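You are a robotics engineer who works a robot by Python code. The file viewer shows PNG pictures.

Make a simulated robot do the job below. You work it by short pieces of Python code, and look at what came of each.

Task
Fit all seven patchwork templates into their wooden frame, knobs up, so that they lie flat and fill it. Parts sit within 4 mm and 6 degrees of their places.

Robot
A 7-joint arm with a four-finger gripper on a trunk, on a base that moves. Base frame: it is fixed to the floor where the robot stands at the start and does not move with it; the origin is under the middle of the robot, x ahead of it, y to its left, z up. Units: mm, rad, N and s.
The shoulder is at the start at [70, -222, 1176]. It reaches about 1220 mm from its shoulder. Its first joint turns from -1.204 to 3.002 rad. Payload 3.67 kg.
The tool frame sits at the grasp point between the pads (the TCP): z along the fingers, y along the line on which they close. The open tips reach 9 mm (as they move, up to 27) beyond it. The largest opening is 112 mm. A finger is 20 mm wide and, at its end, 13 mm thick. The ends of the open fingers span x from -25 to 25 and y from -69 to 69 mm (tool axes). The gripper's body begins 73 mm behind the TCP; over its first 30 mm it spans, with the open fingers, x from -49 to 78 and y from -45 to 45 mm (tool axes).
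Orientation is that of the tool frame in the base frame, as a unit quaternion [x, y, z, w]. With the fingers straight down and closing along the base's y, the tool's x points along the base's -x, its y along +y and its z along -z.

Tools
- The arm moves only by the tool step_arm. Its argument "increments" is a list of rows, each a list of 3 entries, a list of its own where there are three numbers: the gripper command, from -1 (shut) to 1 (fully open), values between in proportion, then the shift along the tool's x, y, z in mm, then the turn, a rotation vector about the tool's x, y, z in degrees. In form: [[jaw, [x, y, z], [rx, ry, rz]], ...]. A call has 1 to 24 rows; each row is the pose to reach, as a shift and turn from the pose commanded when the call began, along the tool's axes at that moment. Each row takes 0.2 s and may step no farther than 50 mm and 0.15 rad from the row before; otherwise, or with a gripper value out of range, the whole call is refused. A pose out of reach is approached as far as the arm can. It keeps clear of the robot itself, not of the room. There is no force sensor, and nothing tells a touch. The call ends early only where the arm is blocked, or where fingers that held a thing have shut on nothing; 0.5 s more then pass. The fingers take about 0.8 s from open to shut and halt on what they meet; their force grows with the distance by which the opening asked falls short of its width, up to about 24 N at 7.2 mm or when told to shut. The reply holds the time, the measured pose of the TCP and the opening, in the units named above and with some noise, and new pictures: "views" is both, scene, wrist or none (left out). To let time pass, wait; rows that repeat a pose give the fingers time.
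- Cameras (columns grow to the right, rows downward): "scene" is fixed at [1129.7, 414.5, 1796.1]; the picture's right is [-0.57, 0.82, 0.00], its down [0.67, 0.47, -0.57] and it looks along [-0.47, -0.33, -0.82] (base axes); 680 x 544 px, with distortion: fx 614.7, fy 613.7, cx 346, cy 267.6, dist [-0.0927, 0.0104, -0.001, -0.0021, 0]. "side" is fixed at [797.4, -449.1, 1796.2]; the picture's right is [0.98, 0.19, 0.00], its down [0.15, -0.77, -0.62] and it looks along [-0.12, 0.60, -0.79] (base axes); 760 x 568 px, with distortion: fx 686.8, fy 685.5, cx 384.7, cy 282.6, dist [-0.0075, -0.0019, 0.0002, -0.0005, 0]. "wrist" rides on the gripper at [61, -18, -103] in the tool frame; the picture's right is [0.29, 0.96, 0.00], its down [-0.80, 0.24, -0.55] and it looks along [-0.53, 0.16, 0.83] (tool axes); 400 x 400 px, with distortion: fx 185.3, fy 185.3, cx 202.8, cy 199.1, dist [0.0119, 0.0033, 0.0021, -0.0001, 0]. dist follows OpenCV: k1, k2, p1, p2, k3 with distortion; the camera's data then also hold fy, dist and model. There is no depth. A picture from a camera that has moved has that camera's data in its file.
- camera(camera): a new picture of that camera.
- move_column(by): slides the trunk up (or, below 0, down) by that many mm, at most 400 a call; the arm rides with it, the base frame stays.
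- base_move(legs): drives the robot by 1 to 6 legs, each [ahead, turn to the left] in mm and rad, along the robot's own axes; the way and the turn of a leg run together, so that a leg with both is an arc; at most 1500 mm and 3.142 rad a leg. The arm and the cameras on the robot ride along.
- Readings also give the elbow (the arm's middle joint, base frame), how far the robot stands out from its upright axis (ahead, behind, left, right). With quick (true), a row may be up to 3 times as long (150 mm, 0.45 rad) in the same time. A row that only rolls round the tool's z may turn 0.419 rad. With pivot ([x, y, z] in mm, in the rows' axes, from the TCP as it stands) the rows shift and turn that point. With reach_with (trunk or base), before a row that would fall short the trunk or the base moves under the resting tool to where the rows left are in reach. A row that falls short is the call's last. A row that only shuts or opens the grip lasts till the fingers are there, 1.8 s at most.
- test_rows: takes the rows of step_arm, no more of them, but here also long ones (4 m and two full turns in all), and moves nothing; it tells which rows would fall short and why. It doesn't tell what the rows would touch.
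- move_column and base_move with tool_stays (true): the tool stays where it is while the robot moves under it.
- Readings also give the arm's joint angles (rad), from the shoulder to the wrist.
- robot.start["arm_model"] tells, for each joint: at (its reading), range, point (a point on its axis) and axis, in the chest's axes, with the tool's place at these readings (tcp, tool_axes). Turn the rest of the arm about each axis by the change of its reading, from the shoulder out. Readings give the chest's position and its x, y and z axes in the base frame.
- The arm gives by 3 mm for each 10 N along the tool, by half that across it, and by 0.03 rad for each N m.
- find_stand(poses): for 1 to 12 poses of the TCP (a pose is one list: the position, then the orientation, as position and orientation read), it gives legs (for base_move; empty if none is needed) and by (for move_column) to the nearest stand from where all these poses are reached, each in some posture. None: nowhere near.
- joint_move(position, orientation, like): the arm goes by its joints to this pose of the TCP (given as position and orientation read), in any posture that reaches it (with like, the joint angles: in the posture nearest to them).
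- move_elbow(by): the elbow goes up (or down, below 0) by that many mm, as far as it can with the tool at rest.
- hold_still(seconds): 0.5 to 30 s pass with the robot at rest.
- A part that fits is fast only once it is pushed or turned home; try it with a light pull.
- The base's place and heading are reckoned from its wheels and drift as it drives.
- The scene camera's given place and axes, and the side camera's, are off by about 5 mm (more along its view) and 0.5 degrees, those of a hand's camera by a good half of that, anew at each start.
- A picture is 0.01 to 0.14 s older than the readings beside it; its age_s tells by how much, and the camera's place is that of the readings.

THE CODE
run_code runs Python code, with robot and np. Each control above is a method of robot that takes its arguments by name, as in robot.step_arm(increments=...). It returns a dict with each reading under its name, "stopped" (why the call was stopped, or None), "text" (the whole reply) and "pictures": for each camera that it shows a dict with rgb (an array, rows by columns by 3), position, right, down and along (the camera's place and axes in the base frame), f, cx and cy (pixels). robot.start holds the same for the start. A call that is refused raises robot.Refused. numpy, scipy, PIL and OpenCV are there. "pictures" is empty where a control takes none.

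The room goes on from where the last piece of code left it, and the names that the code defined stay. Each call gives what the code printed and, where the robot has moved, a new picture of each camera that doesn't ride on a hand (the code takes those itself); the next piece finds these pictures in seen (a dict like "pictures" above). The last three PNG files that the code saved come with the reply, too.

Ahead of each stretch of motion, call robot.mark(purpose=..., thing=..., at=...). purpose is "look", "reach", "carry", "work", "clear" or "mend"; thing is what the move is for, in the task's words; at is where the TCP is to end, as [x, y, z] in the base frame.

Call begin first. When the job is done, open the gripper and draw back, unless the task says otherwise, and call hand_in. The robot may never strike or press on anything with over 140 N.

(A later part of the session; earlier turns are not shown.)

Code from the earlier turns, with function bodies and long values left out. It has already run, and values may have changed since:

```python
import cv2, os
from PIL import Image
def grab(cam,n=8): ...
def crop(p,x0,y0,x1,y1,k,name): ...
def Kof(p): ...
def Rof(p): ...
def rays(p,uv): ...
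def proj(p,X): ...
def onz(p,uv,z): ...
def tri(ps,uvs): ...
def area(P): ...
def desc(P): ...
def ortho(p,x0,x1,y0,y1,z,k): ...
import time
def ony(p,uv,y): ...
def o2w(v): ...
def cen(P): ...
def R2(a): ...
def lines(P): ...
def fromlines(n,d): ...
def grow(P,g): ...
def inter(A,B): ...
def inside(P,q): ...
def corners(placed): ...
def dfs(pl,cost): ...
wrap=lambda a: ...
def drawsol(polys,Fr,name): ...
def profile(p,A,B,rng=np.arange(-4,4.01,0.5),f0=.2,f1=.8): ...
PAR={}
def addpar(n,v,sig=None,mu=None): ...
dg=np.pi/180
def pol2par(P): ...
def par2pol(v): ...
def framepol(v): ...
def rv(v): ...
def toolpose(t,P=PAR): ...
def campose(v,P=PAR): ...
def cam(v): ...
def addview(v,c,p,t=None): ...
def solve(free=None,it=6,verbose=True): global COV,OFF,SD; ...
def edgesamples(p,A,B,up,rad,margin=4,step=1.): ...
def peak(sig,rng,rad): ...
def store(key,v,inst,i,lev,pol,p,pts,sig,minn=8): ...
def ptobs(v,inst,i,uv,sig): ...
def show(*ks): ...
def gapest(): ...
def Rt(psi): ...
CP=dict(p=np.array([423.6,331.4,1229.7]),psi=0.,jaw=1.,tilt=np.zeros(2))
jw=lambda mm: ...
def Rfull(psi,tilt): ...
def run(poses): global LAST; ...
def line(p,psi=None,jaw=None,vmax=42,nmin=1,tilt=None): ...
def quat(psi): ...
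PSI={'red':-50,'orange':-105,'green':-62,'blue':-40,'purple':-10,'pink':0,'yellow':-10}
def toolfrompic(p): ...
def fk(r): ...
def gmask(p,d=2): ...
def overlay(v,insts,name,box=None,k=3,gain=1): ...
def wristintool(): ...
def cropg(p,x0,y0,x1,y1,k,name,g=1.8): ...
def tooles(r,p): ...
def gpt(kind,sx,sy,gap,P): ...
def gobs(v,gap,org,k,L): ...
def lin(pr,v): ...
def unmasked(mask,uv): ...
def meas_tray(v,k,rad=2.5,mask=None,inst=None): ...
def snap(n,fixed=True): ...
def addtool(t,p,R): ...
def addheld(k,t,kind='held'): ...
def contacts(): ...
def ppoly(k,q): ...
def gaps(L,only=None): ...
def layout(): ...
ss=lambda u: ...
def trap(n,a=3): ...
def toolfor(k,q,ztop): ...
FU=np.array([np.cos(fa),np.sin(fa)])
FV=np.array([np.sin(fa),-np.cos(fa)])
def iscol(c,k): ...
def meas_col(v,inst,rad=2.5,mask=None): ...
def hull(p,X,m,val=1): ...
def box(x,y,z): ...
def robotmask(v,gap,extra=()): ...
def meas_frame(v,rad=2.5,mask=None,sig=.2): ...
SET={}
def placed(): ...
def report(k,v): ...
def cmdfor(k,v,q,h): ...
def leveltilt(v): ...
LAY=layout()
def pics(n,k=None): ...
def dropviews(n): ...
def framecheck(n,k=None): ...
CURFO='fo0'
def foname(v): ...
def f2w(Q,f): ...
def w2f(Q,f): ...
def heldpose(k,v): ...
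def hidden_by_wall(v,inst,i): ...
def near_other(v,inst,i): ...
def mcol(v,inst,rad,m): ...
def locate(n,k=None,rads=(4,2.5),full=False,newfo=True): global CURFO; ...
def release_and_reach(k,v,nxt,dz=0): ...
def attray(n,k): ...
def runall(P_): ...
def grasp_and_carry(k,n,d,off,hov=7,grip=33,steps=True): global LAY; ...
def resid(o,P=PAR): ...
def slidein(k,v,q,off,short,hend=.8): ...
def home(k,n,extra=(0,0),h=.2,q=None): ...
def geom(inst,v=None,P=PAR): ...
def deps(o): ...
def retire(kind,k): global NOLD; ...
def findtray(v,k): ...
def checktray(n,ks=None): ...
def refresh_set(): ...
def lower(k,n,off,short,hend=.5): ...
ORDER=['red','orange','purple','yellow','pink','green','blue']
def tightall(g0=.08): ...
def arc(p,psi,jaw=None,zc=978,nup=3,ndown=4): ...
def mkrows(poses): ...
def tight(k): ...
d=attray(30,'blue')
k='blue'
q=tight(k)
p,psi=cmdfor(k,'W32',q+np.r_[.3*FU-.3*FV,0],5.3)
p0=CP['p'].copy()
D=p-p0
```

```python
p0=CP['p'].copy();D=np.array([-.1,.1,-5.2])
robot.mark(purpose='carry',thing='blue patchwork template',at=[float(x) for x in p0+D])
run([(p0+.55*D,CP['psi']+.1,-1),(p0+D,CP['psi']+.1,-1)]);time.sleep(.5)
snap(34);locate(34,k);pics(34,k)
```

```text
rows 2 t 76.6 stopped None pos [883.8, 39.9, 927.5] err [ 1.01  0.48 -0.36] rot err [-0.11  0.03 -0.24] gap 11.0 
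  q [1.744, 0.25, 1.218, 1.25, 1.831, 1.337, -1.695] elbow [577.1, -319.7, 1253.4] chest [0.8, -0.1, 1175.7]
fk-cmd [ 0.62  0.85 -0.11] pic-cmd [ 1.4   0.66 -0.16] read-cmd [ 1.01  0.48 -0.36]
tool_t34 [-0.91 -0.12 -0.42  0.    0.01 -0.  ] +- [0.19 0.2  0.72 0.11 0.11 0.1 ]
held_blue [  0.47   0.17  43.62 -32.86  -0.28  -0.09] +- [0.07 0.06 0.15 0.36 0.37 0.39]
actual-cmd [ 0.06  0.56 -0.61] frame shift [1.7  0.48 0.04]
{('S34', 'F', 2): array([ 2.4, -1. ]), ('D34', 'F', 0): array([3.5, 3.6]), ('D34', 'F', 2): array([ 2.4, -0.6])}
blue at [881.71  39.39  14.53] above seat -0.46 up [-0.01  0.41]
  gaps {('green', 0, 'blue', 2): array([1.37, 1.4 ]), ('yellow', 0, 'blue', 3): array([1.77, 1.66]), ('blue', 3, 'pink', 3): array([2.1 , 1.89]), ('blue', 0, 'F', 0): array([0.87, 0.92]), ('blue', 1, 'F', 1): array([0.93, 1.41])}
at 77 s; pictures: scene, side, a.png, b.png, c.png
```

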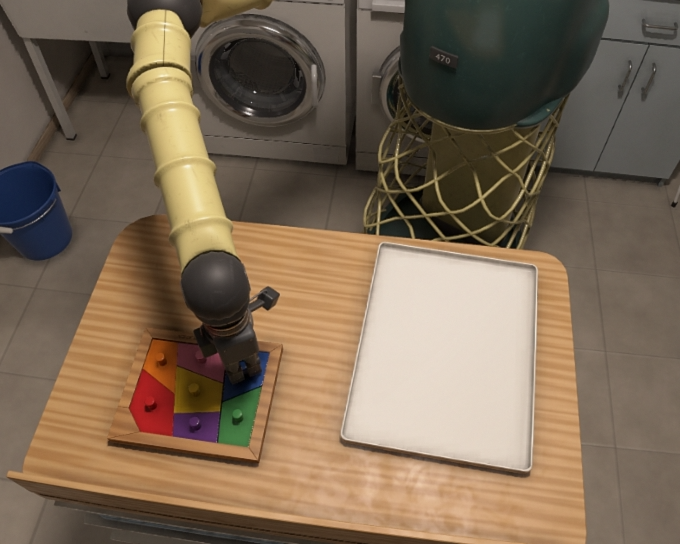

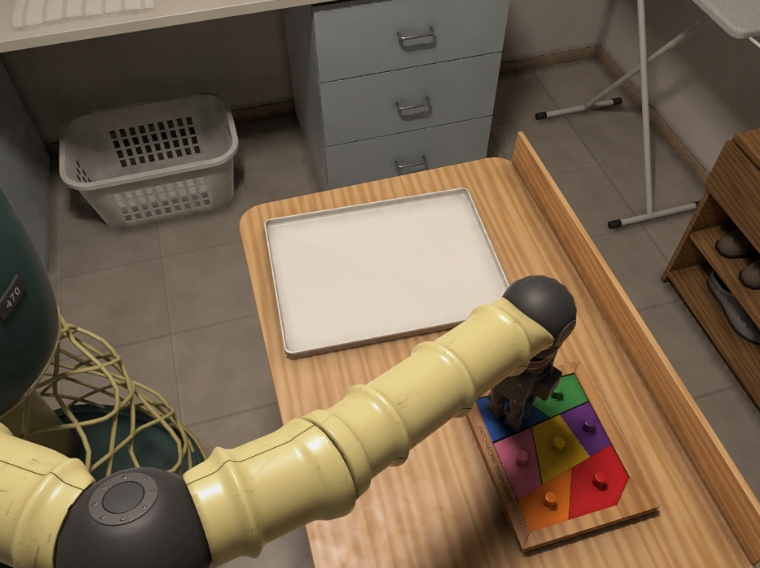

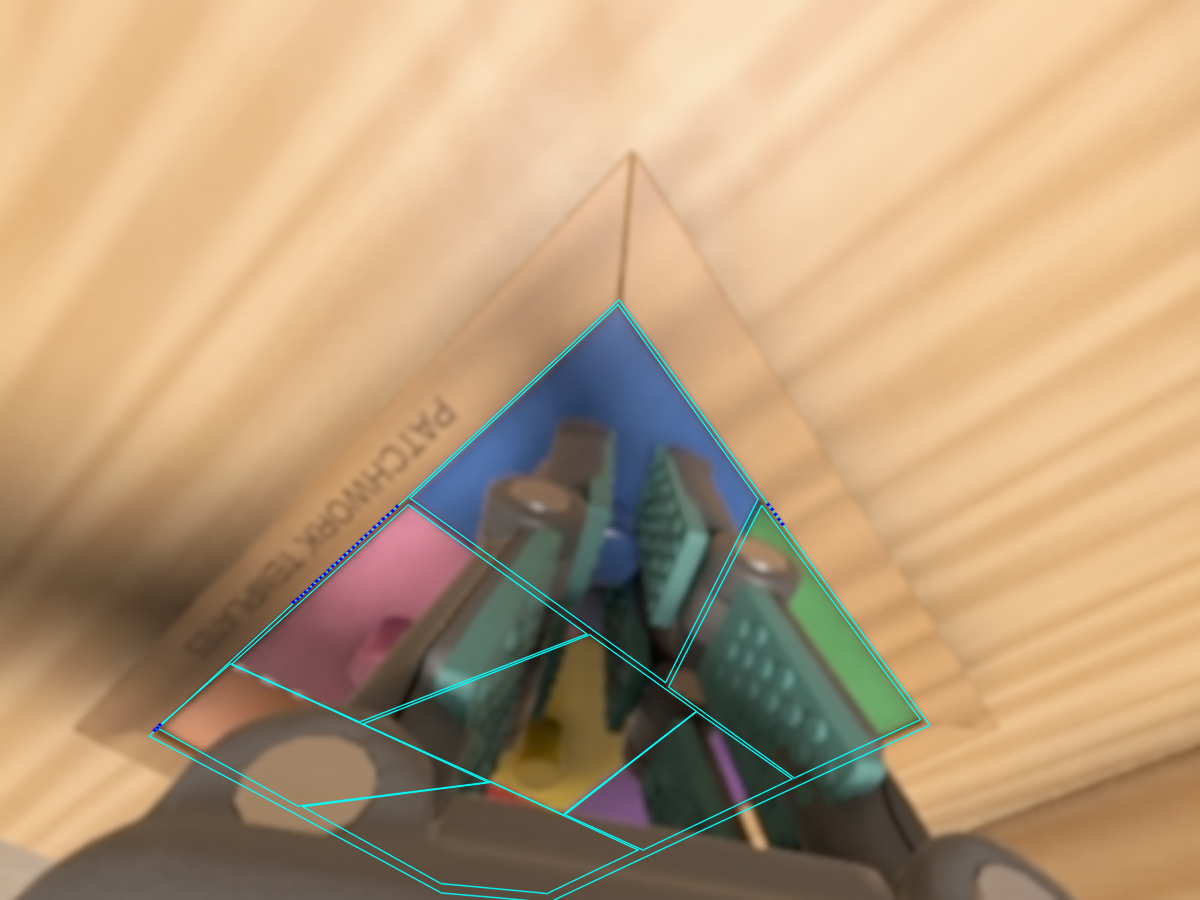

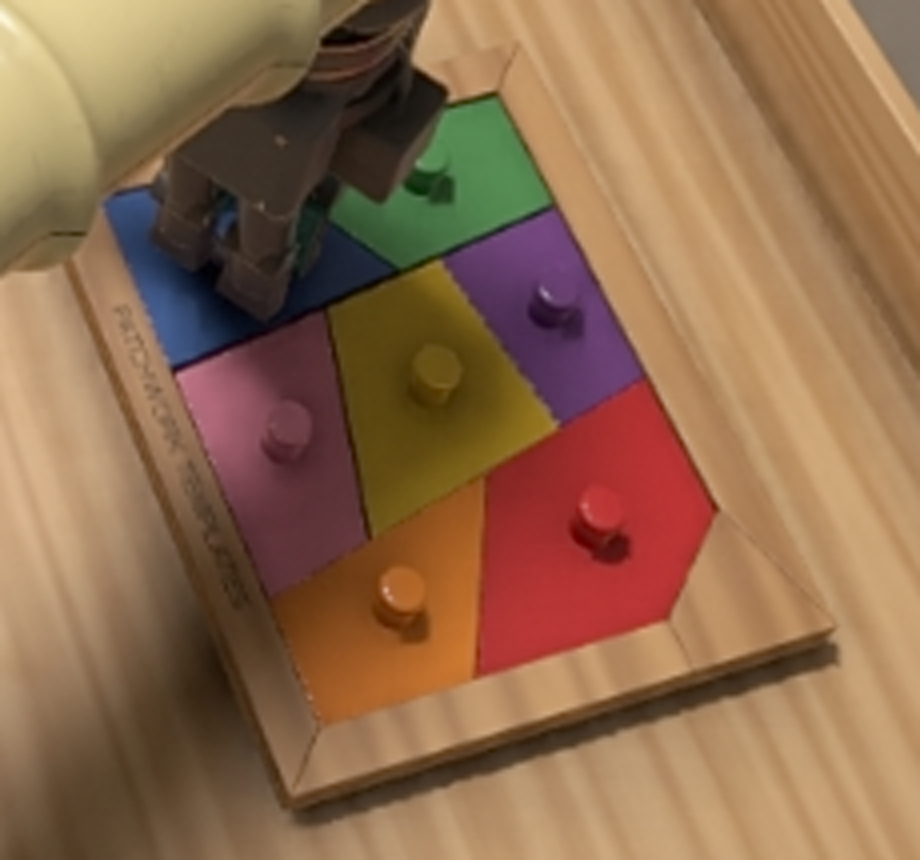

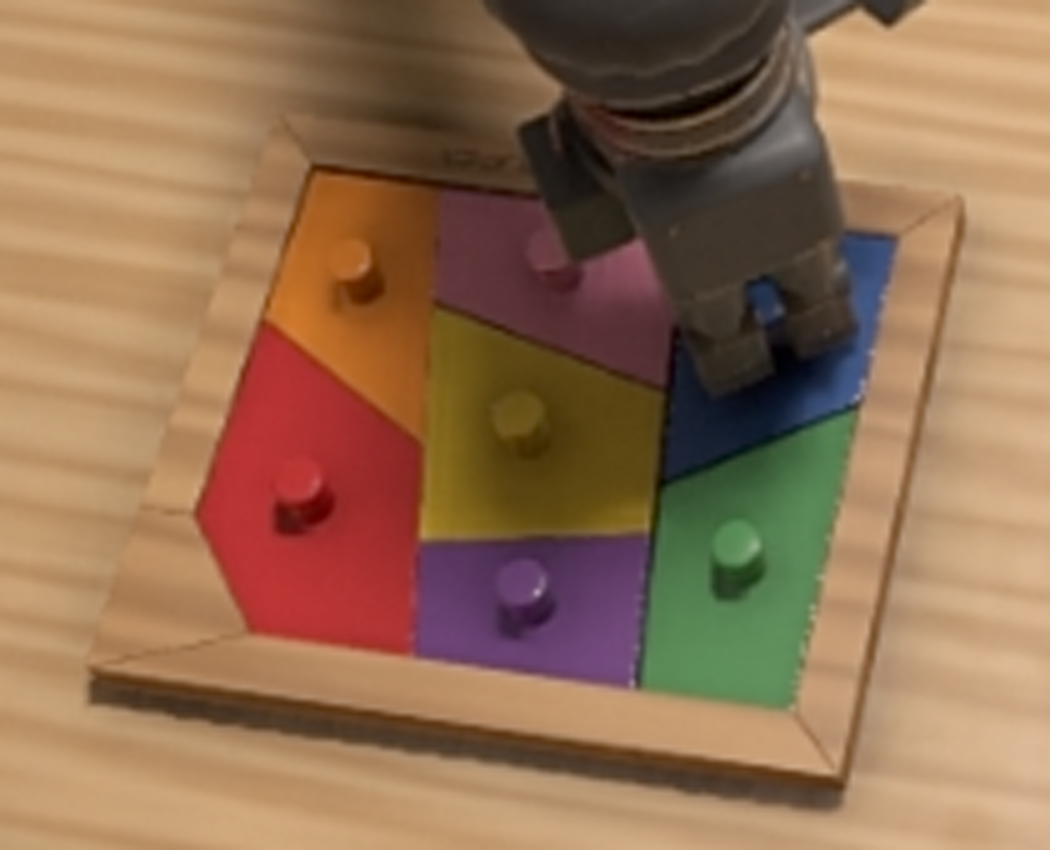

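```python
q=heldpose('blue','W34')[0];p0=CP['p'].copy();end=np.array([760,200,1120.]);psi=CP['psi']
robot.mark(purpose='clear',thing='blue patchwork template',at=[float(x) for x in end])
run([(p0,psi,jw(26))])
P_=[]
for i in range(1,11):
    x=ss((i-2)/8);P_.append((np.r_[p0[:2]+x*(end-p0)[:2],p0[2]+(end[2]-p0[2])*ss((i+.7)/10.7)],psi,jw(26) if i<4 else 1))
run(P_);time.sleep(.5)
addpar('set_blue',q,[1,1,.02]);SET['blue']=('set','blue');refresh_set()
snap(35);locate(35,None);pics(35)
for k in ORDER:
    dq=PAR['set_'+k]-LAY[k];print(k,'off by %.1f mm, %.1f deg'%(np.linalg.norm(dq[:2]),wrap(dq[2])/dg))
z=PAR['zf'][0]+PAR['dset'][0]+17.5
ims=[]
for v in ('S35','D35'):
    im=ortho(cam(v),810,1070,-140,140,z,3).copy()
    for k in ORDER:
        c=f2w(PAR['set_'+k][:2],PAR[CURFO]);cv2.circle(im,(int((c[0]-810)*3*16),int((140-c[1])*3*16)),int(7.7*3*16),(0,255,255),1,cv2.LINE_AA,4)
    ims.append(im)
Image.fromarray(np.hstack(ims)).save('a.png')
```

```text
rows 1 t 77.4 stopped None pos [883.7, 40.4, 927.9] err [0.91 0.98 0.04] rot err [-0.14 -0.08  0.01] gap 25.8 
  q [1.744, 0.25, 1.22, 1.25, 1.831, 1.337, -1.7] elbow [577.1, -319.7, 1253.4] chest [0.8, -0.1, 1175.7]
rows 10 t 79.8 stopped None pos [758.5, 200.8, 1121.1] err [-1.5  0.8  1.1] rot err [-0.25 -0.05 -0.01] gap 111.5 
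  q [1.958, 0.091, 1.356, 1.353, 1.984, 1.496, -1.436] elbow [554.7, -233.0, 1365.0] chest [0.8, 0.0, 1175.7]
fk-cmd [-0.19  1.45  0.7 ] pic-cmd [0.46 2.75 1.27] read-cmd [-1.5  0.8  1.1]
tool_t35 [ 0.08 -0.06 -0.4   0.03  0.02 -0.03] +- [0.64 0.56 0.68 0.1  0.09 0.1 ]
actual-cmd [-0.31  1.59  0.59] frame shift [ 1.66  0.45 -0.03]
{('W35', 'F', 2): array([1.9, 0.3]), ('S35', 'F', 1): array([-0.2,  2.3]), ('S35', 'F', 2): array([ 2.3, -0.5]), ('D35', 'F', 0): array([4.6, 0.2]), ('D35', 'F', 2): array([ 2.3, -0.1]), ('D35', 'F', 4): array([-0.5,  2.4])}
red off by 1.0 mm, -0.3 deg
orange off by 0.7 mm, -0.5 deg
purple off by 1.2 mm, 0.4 deg
yellow off by 1.4 mm, -0.1 deg
pink off by 1.3 mm, -0.4 deg
green off by 1.4 mm, 0.2 deg
blue off by 1.4 mm, -0.3 deg
at 80 s; pictures: scene, side, b.png, c.png, a.png
```

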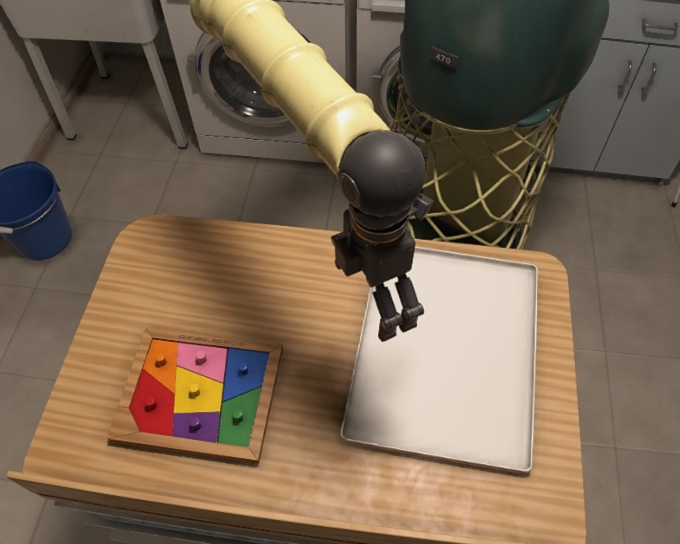

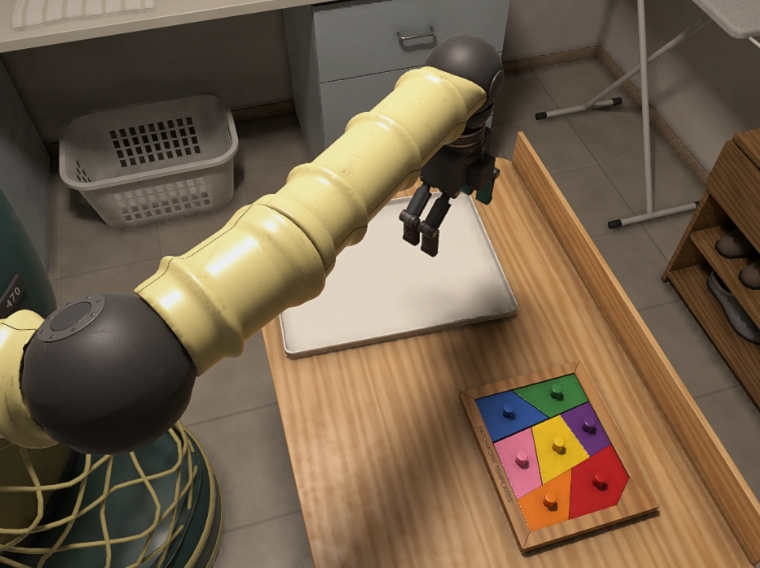

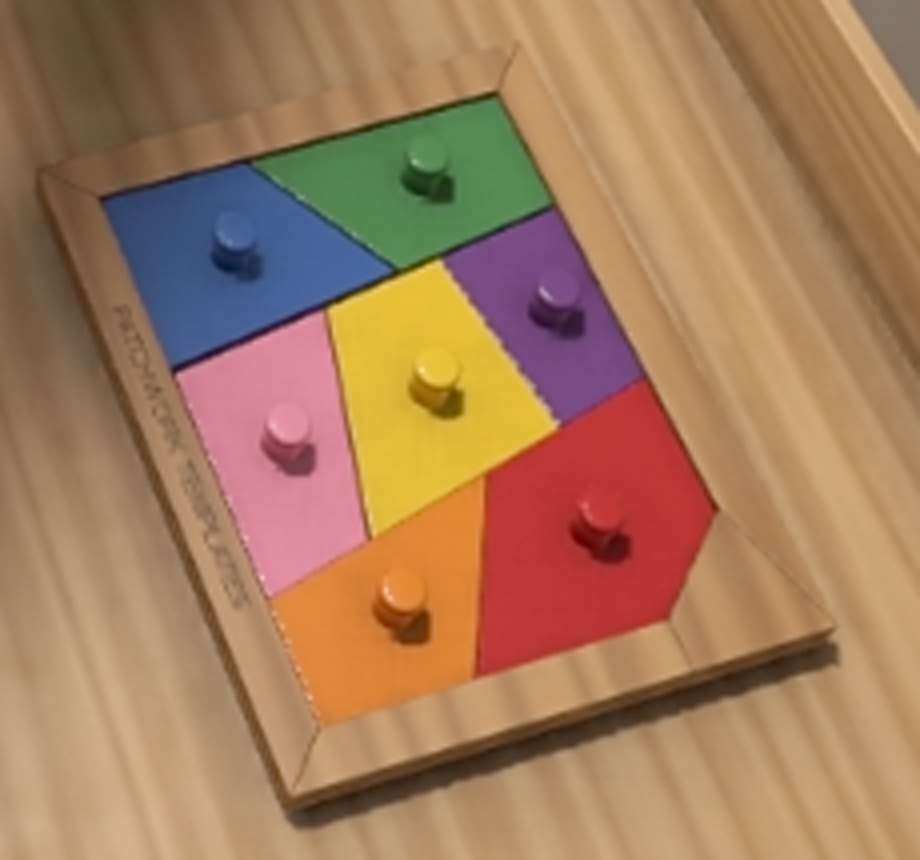

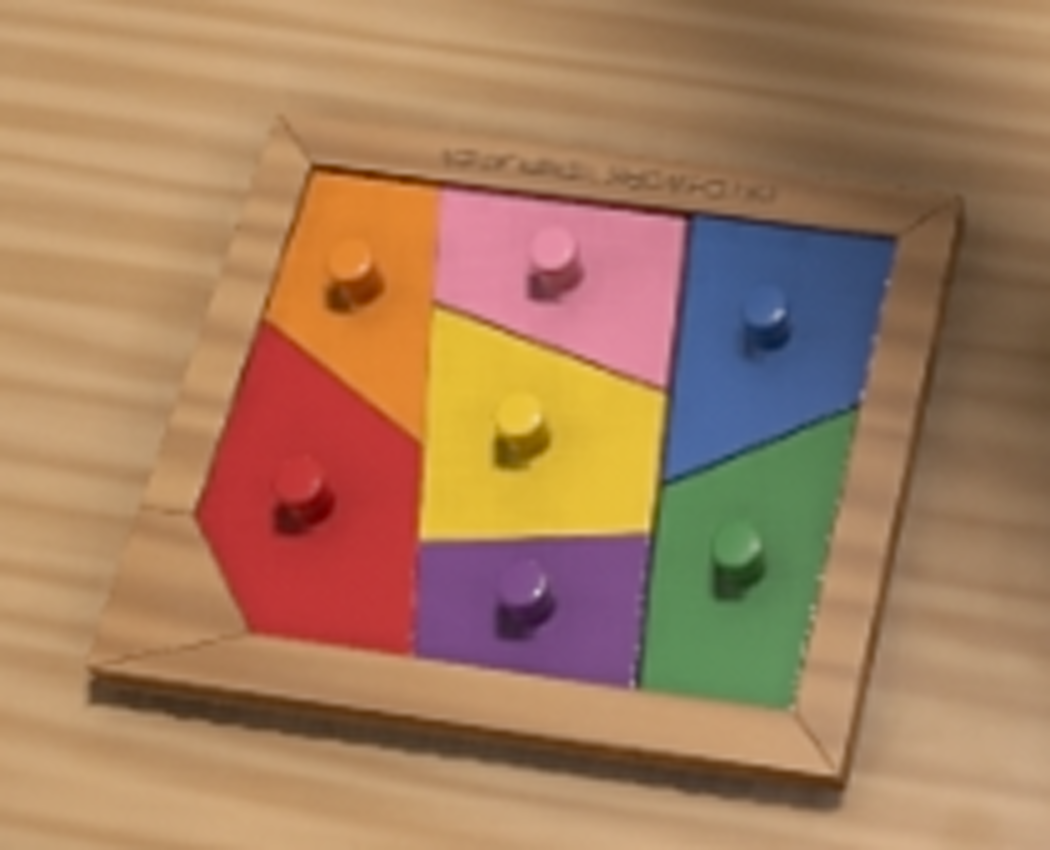

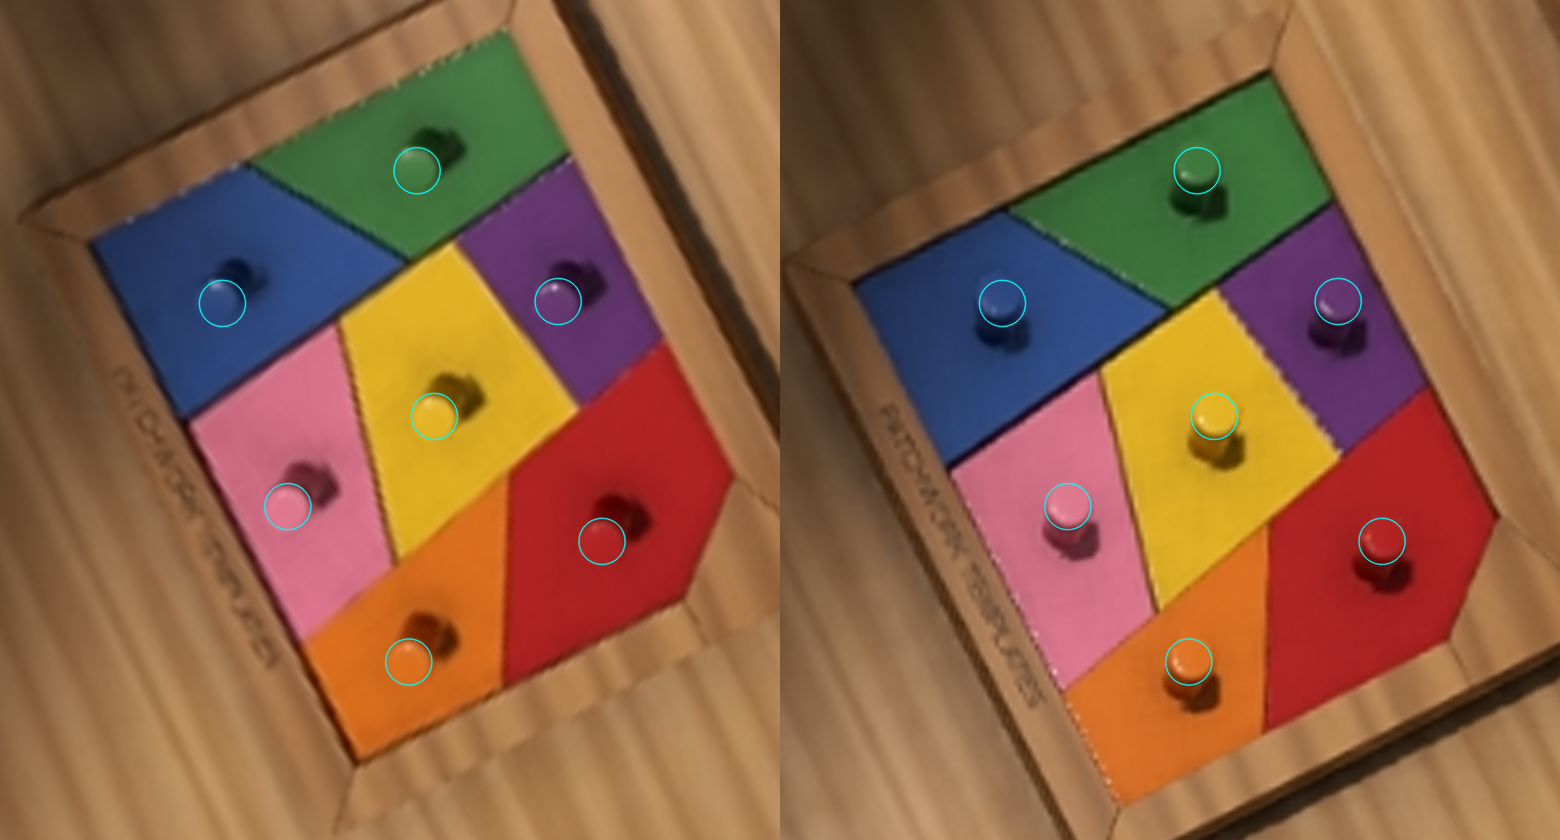

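Request:
hand_in()

```text
Handed in.
```

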